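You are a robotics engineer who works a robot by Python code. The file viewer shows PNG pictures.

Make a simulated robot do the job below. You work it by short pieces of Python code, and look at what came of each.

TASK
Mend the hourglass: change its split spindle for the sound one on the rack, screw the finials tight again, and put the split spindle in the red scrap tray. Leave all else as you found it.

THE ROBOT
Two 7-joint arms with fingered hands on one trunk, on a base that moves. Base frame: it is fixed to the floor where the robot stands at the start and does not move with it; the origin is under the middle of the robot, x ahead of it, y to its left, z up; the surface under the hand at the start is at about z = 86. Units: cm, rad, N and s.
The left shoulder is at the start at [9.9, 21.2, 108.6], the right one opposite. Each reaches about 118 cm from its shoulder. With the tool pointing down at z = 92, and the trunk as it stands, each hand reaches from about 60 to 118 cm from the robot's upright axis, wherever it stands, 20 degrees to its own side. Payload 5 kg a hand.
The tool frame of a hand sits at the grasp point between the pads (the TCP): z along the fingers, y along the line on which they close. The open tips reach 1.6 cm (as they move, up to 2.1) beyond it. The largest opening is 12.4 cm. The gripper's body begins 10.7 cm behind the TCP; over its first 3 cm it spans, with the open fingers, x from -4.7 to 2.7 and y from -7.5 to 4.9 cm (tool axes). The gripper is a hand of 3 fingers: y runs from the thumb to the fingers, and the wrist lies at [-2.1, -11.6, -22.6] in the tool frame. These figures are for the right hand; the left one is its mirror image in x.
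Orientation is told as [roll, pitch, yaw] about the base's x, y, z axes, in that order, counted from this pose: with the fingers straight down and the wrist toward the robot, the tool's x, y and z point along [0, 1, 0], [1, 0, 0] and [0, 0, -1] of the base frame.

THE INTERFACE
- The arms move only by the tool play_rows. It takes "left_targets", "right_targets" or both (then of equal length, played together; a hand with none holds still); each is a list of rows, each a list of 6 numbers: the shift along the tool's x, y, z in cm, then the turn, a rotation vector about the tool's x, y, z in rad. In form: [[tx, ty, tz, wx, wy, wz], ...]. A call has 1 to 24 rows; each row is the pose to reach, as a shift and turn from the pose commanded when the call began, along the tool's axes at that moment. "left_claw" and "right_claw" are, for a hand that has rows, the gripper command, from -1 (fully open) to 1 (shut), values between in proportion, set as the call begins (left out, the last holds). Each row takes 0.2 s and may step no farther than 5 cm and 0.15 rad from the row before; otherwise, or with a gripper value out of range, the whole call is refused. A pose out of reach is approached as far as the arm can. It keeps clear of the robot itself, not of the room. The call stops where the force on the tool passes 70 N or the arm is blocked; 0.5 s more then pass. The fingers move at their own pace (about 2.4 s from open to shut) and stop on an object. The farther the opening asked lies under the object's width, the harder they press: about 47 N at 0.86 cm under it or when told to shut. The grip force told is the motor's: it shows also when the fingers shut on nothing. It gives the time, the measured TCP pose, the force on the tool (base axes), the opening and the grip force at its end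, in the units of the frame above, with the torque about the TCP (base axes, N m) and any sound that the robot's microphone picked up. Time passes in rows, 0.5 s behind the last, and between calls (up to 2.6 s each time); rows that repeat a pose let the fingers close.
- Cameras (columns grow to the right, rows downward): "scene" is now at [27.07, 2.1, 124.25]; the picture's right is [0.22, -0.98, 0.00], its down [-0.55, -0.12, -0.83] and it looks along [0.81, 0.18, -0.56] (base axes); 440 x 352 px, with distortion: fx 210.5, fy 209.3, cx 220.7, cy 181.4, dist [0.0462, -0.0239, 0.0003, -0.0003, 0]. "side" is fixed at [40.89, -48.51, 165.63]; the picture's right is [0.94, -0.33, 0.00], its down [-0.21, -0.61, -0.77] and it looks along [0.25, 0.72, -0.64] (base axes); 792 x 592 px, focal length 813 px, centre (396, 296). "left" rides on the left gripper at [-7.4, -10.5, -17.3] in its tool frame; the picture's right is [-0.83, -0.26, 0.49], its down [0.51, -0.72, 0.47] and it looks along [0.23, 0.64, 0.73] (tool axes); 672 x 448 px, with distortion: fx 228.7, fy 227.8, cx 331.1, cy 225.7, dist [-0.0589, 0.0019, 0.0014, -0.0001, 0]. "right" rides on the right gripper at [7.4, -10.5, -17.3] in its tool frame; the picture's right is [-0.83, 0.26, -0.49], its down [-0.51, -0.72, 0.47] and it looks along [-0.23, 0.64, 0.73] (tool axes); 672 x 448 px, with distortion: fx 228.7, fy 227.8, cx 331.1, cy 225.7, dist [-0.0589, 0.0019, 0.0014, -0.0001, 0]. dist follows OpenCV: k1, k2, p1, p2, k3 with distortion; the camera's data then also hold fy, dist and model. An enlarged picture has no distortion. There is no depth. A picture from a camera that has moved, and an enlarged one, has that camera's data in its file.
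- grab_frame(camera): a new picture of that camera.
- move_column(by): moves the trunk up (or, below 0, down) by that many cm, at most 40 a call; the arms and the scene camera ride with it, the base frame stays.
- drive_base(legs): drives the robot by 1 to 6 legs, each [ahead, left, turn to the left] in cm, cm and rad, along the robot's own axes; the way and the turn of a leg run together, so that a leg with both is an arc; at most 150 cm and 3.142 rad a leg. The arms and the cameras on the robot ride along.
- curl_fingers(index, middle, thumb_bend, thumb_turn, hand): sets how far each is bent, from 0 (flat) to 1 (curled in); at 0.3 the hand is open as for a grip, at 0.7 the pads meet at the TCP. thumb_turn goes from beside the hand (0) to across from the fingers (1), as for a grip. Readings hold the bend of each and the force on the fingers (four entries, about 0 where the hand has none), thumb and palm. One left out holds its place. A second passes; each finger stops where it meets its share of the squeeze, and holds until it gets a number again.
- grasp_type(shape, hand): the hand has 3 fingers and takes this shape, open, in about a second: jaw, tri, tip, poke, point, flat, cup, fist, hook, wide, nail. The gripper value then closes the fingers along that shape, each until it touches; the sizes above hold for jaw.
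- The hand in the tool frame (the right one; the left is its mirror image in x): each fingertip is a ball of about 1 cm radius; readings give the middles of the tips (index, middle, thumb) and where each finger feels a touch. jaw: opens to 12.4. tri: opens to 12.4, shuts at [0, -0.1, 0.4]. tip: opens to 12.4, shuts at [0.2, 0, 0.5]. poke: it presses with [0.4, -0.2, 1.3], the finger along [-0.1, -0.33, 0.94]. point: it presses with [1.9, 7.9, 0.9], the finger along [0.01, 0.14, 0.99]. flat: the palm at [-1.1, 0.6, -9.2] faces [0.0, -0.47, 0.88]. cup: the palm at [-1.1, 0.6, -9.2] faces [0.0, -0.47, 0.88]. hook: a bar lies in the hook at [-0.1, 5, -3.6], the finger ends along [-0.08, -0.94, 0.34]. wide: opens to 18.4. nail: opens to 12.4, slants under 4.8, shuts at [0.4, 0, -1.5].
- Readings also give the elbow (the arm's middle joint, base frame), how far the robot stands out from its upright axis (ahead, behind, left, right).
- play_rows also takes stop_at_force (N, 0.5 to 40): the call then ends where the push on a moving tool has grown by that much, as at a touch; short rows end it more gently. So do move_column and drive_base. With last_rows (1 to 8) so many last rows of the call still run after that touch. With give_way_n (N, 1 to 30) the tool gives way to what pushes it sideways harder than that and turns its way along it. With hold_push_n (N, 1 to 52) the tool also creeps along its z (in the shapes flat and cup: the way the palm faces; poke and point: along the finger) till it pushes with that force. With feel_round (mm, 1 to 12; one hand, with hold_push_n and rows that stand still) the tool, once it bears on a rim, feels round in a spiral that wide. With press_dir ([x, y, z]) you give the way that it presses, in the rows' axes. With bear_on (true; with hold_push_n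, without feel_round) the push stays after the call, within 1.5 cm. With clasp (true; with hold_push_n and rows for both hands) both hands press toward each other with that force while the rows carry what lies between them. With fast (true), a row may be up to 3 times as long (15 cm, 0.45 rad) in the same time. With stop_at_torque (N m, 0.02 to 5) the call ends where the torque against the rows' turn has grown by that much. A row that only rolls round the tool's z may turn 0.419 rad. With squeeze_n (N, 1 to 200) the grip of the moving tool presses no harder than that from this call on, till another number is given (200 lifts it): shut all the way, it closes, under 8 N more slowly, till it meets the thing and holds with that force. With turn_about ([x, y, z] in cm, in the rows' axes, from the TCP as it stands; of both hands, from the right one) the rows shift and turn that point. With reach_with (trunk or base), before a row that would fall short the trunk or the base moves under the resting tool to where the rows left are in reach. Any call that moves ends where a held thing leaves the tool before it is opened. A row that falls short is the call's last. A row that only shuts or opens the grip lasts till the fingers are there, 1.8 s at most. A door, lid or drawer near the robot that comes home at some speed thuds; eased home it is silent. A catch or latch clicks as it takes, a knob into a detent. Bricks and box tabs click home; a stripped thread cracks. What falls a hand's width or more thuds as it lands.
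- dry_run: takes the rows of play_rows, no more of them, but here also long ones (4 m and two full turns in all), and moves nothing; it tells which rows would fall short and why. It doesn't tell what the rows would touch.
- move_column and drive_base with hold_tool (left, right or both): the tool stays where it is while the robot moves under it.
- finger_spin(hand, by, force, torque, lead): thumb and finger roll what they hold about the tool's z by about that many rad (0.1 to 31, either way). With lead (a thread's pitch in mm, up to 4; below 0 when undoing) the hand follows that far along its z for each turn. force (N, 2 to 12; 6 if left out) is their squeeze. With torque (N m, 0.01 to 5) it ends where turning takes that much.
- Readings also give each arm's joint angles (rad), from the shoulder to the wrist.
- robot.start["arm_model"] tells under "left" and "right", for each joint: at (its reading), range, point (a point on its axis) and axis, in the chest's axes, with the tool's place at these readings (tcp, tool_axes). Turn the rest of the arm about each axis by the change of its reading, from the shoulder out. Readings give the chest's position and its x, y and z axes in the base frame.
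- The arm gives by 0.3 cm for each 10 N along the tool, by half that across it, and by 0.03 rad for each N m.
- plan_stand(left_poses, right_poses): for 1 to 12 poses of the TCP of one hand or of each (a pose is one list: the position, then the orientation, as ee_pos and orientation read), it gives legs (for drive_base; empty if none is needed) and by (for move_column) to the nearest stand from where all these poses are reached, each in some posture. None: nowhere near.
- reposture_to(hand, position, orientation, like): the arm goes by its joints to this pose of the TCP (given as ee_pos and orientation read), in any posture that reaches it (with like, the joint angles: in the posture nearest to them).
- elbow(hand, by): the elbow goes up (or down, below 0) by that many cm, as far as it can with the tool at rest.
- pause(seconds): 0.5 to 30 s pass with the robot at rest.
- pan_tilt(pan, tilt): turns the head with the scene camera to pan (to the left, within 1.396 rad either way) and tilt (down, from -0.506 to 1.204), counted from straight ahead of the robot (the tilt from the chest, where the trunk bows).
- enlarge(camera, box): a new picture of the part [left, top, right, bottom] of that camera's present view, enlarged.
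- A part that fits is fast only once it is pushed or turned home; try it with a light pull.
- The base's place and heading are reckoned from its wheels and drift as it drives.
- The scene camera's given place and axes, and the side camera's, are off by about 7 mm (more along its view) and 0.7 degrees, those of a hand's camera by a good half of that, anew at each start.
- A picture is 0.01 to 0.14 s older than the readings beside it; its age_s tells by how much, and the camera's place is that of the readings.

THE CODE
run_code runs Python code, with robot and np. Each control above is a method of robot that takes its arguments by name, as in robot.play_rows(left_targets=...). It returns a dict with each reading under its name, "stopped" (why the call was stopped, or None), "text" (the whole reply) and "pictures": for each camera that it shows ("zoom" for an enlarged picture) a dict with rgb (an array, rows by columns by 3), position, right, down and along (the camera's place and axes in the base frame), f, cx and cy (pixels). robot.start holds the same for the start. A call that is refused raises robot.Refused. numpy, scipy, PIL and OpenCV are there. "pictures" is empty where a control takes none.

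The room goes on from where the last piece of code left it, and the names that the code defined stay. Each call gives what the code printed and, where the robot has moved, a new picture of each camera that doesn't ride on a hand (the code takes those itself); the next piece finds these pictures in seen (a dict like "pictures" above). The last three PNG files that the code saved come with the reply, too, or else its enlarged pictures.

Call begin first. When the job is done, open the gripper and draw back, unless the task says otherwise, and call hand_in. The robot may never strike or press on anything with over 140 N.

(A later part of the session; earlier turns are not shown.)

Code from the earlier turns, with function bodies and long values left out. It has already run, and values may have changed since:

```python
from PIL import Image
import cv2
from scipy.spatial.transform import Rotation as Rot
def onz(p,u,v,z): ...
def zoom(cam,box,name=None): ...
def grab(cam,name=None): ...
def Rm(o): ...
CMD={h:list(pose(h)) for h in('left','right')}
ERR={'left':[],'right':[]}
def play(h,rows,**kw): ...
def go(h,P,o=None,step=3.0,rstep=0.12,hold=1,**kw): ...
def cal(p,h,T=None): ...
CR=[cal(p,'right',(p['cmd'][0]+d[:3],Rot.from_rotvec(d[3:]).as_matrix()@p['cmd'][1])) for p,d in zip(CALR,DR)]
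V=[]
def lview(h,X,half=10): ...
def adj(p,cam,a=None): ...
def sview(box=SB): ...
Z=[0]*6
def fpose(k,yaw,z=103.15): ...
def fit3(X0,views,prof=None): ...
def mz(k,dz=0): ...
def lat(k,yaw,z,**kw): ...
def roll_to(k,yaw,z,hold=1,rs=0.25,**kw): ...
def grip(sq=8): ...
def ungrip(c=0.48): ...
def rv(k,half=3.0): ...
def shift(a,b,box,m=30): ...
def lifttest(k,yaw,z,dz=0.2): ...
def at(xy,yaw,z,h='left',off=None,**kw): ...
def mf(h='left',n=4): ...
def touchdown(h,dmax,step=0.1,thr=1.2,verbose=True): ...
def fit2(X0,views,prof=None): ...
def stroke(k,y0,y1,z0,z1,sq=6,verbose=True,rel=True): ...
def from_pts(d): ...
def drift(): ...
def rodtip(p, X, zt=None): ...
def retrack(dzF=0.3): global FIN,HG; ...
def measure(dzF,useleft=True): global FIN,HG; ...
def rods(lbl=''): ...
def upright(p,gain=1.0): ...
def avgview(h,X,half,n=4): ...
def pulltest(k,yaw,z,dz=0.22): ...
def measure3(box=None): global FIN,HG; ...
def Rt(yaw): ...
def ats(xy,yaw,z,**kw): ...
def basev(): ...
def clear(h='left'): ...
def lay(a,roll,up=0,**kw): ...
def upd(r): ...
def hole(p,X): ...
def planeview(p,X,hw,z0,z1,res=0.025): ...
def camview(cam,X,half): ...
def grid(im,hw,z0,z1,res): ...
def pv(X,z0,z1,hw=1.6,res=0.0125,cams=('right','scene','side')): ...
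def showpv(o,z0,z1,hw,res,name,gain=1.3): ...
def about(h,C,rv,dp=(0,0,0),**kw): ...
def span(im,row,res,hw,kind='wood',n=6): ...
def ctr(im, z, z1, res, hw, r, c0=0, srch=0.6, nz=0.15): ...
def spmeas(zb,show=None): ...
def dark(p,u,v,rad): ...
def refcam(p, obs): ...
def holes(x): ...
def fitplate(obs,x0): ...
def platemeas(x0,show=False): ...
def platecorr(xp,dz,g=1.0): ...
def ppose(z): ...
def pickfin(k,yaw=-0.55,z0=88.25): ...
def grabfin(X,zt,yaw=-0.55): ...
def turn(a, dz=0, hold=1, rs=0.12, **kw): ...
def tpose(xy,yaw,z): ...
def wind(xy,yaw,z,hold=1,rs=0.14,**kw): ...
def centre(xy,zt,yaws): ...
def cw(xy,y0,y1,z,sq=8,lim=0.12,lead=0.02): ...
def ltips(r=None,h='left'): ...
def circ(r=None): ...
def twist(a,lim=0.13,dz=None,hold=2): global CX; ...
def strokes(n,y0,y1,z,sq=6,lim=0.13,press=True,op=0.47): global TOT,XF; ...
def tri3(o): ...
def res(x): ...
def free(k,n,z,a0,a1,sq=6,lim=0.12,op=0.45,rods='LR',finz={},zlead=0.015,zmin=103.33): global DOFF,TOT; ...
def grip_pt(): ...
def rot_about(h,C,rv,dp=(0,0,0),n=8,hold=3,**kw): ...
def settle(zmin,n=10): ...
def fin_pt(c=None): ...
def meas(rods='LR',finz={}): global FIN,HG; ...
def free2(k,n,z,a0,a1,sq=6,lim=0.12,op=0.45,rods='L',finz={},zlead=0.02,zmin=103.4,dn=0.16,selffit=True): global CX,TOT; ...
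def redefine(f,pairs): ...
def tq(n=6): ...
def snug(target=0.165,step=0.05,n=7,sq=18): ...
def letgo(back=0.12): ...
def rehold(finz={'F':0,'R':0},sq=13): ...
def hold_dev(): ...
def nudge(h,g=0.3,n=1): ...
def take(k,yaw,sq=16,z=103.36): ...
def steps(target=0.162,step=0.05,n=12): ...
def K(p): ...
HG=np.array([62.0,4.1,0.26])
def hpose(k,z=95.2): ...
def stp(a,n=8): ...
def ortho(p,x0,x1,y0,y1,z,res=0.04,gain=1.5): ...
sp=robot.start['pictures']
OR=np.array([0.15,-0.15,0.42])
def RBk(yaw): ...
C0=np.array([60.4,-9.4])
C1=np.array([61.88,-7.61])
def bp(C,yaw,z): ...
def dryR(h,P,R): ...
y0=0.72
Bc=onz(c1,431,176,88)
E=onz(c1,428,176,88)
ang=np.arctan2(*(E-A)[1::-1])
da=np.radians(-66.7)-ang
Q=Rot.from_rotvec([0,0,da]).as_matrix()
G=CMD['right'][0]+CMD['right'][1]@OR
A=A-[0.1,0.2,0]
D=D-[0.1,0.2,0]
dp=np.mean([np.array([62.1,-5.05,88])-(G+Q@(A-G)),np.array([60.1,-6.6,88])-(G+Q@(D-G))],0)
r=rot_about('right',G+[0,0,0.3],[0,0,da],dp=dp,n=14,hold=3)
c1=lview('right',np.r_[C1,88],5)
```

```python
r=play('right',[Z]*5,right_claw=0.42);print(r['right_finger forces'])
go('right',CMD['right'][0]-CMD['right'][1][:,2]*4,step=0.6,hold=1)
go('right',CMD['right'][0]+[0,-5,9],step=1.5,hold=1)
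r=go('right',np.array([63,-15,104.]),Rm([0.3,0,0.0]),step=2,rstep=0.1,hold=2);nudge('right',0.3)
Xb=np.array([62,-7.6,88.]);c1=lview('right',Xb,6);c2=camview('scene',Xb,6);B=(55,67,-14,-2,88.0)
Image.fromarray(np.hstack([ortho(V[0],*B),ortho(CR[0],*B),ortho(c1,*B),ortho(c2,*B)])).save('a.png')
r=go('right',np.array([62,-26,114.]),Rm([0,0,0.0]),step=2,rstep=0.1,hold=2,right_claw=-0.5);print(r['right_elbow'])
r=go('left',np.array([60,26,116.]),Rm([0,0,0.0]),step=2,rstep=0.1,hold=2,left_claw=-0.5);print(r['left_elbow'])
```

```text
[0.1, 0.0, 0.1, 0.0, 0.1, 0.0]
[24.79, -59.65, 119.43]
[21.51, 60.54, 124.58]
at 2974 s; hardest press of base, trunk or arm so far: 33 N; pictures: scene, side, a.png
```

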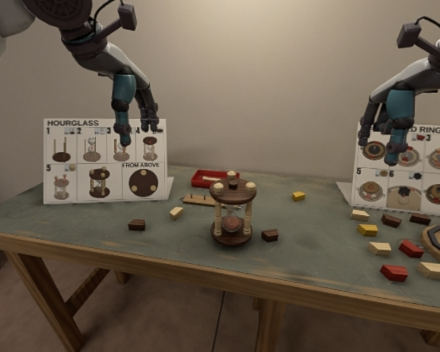

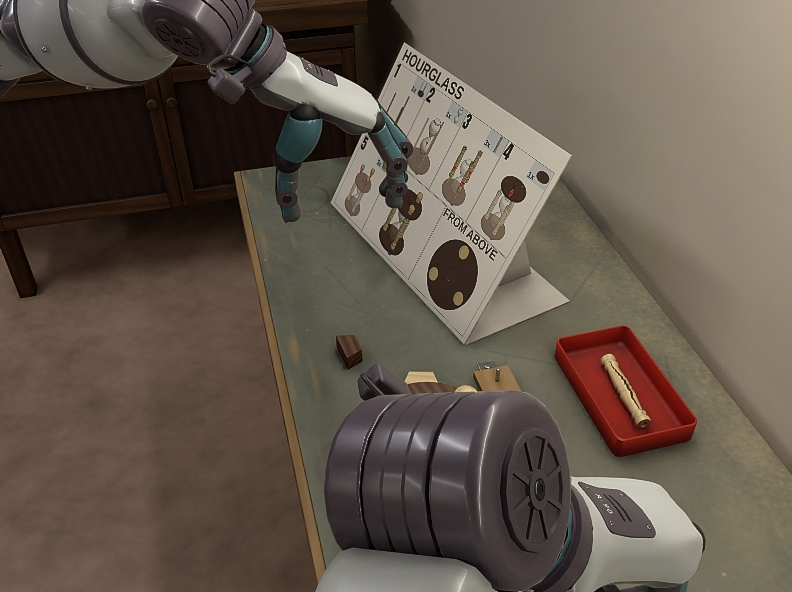

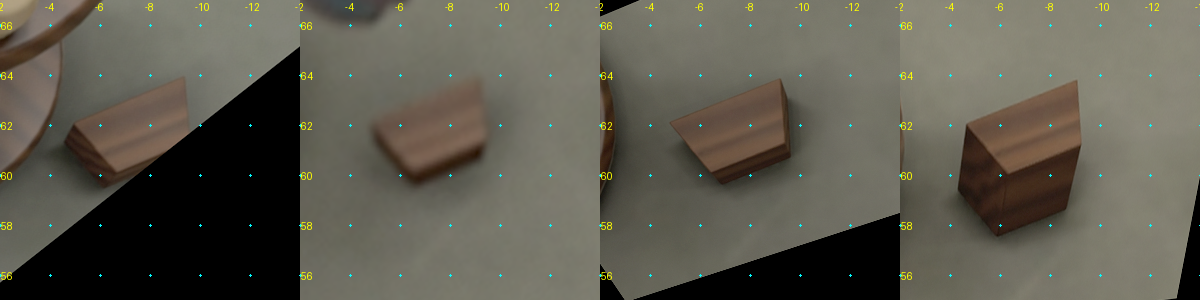

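```python
pr=cal(grab('right'),'right');pl=cal(grab('left'),'left');ps=adj(grab('scene'),'scene')
Br=(48,100,-75,-5,87.0);Bl=(48,100,-5,60,87.0)
top=np.hstack([ortho(sp['left'],*Bl,res=0.13,gain=1.2),ortho(sp['right'],*Br,res=0.13,gain=1.2)])
bot=np.hstack([ortho(pl,*Bl,res=0.13,gain=1.2),ortho(pr,*Br,res=0.13,gain=1.2)])
def clean(f): return f
Image.fromarray(np.vstack([top,bot])).save('a.png')
h1=camview('scene',np.r_[HG[:2],95],11);h2=lview('left',np.r_[HG[:2],95],12);h3=lview('right',np.r_[HG[:2],95],12)
Image.fromarray(np.hstack([np.array(Image.fromarray(h1['rgb']).resize((560,448))),h2['rgb'][:,100:572],h3['rgb'][:,100:572]])).save('b.png')
Image.fromarray(np.hstack([cv2.resize(sp['scene']['rgb'],(660,528)),cv2.resize(ps['rgb'],(660,528))])).save('c.png')
```

```text
at 2974 s; hardest press of base, trunk or arm so far: 33 N; pictures: a.png, b.png, c.png
```

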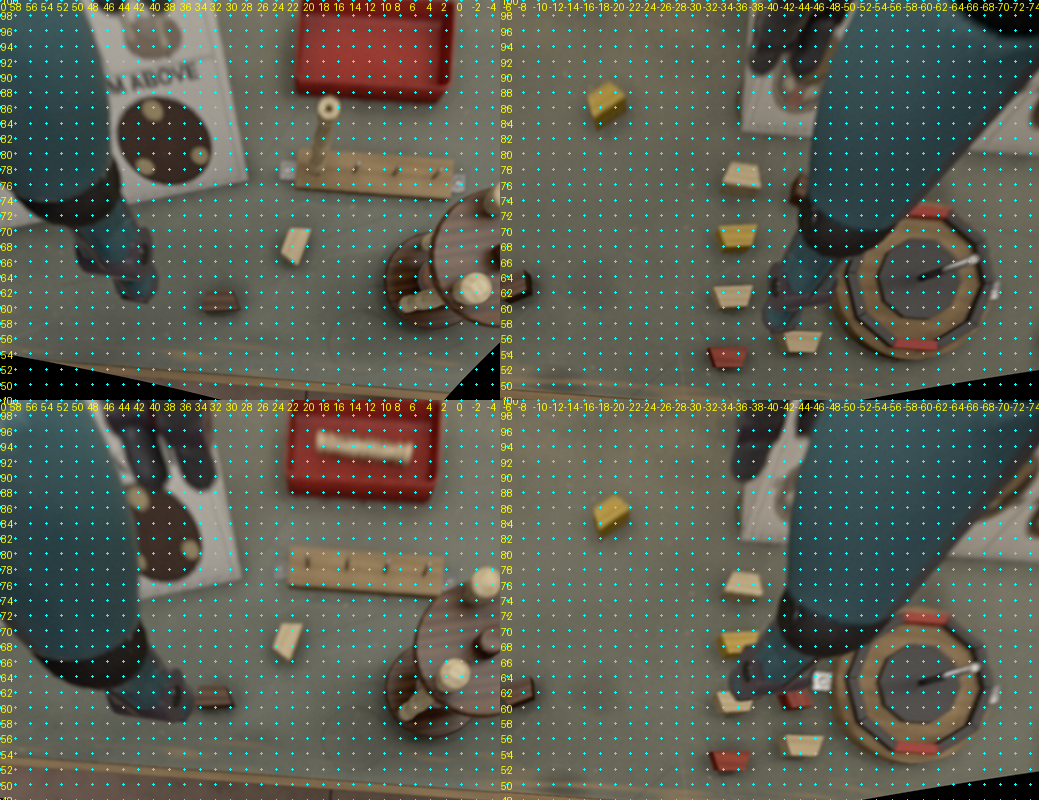

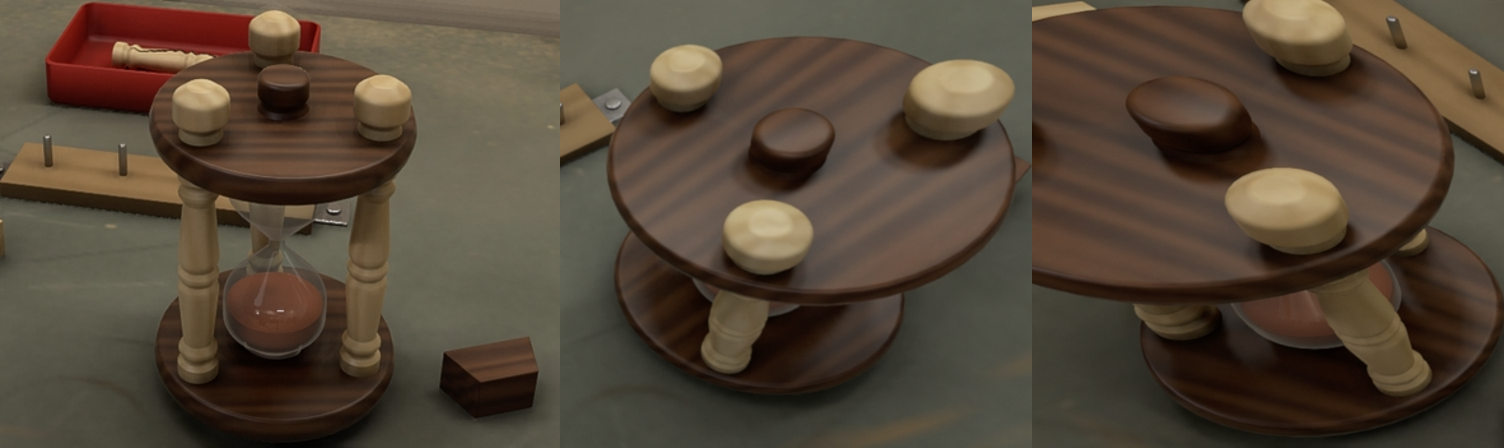

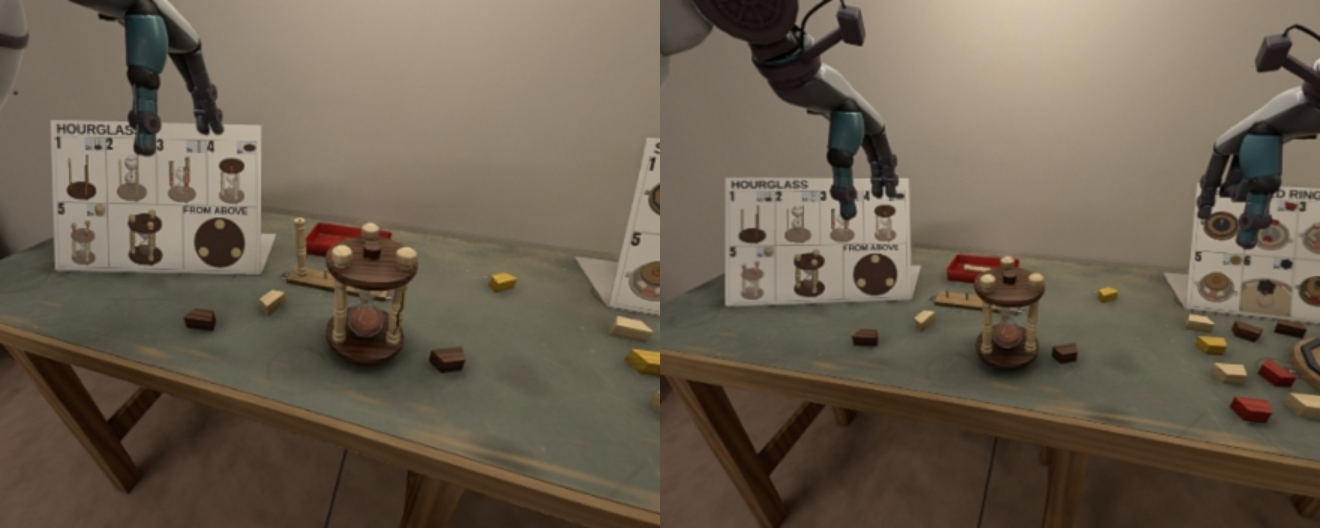

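Request:
hand_in()

```text
Handed in.
```

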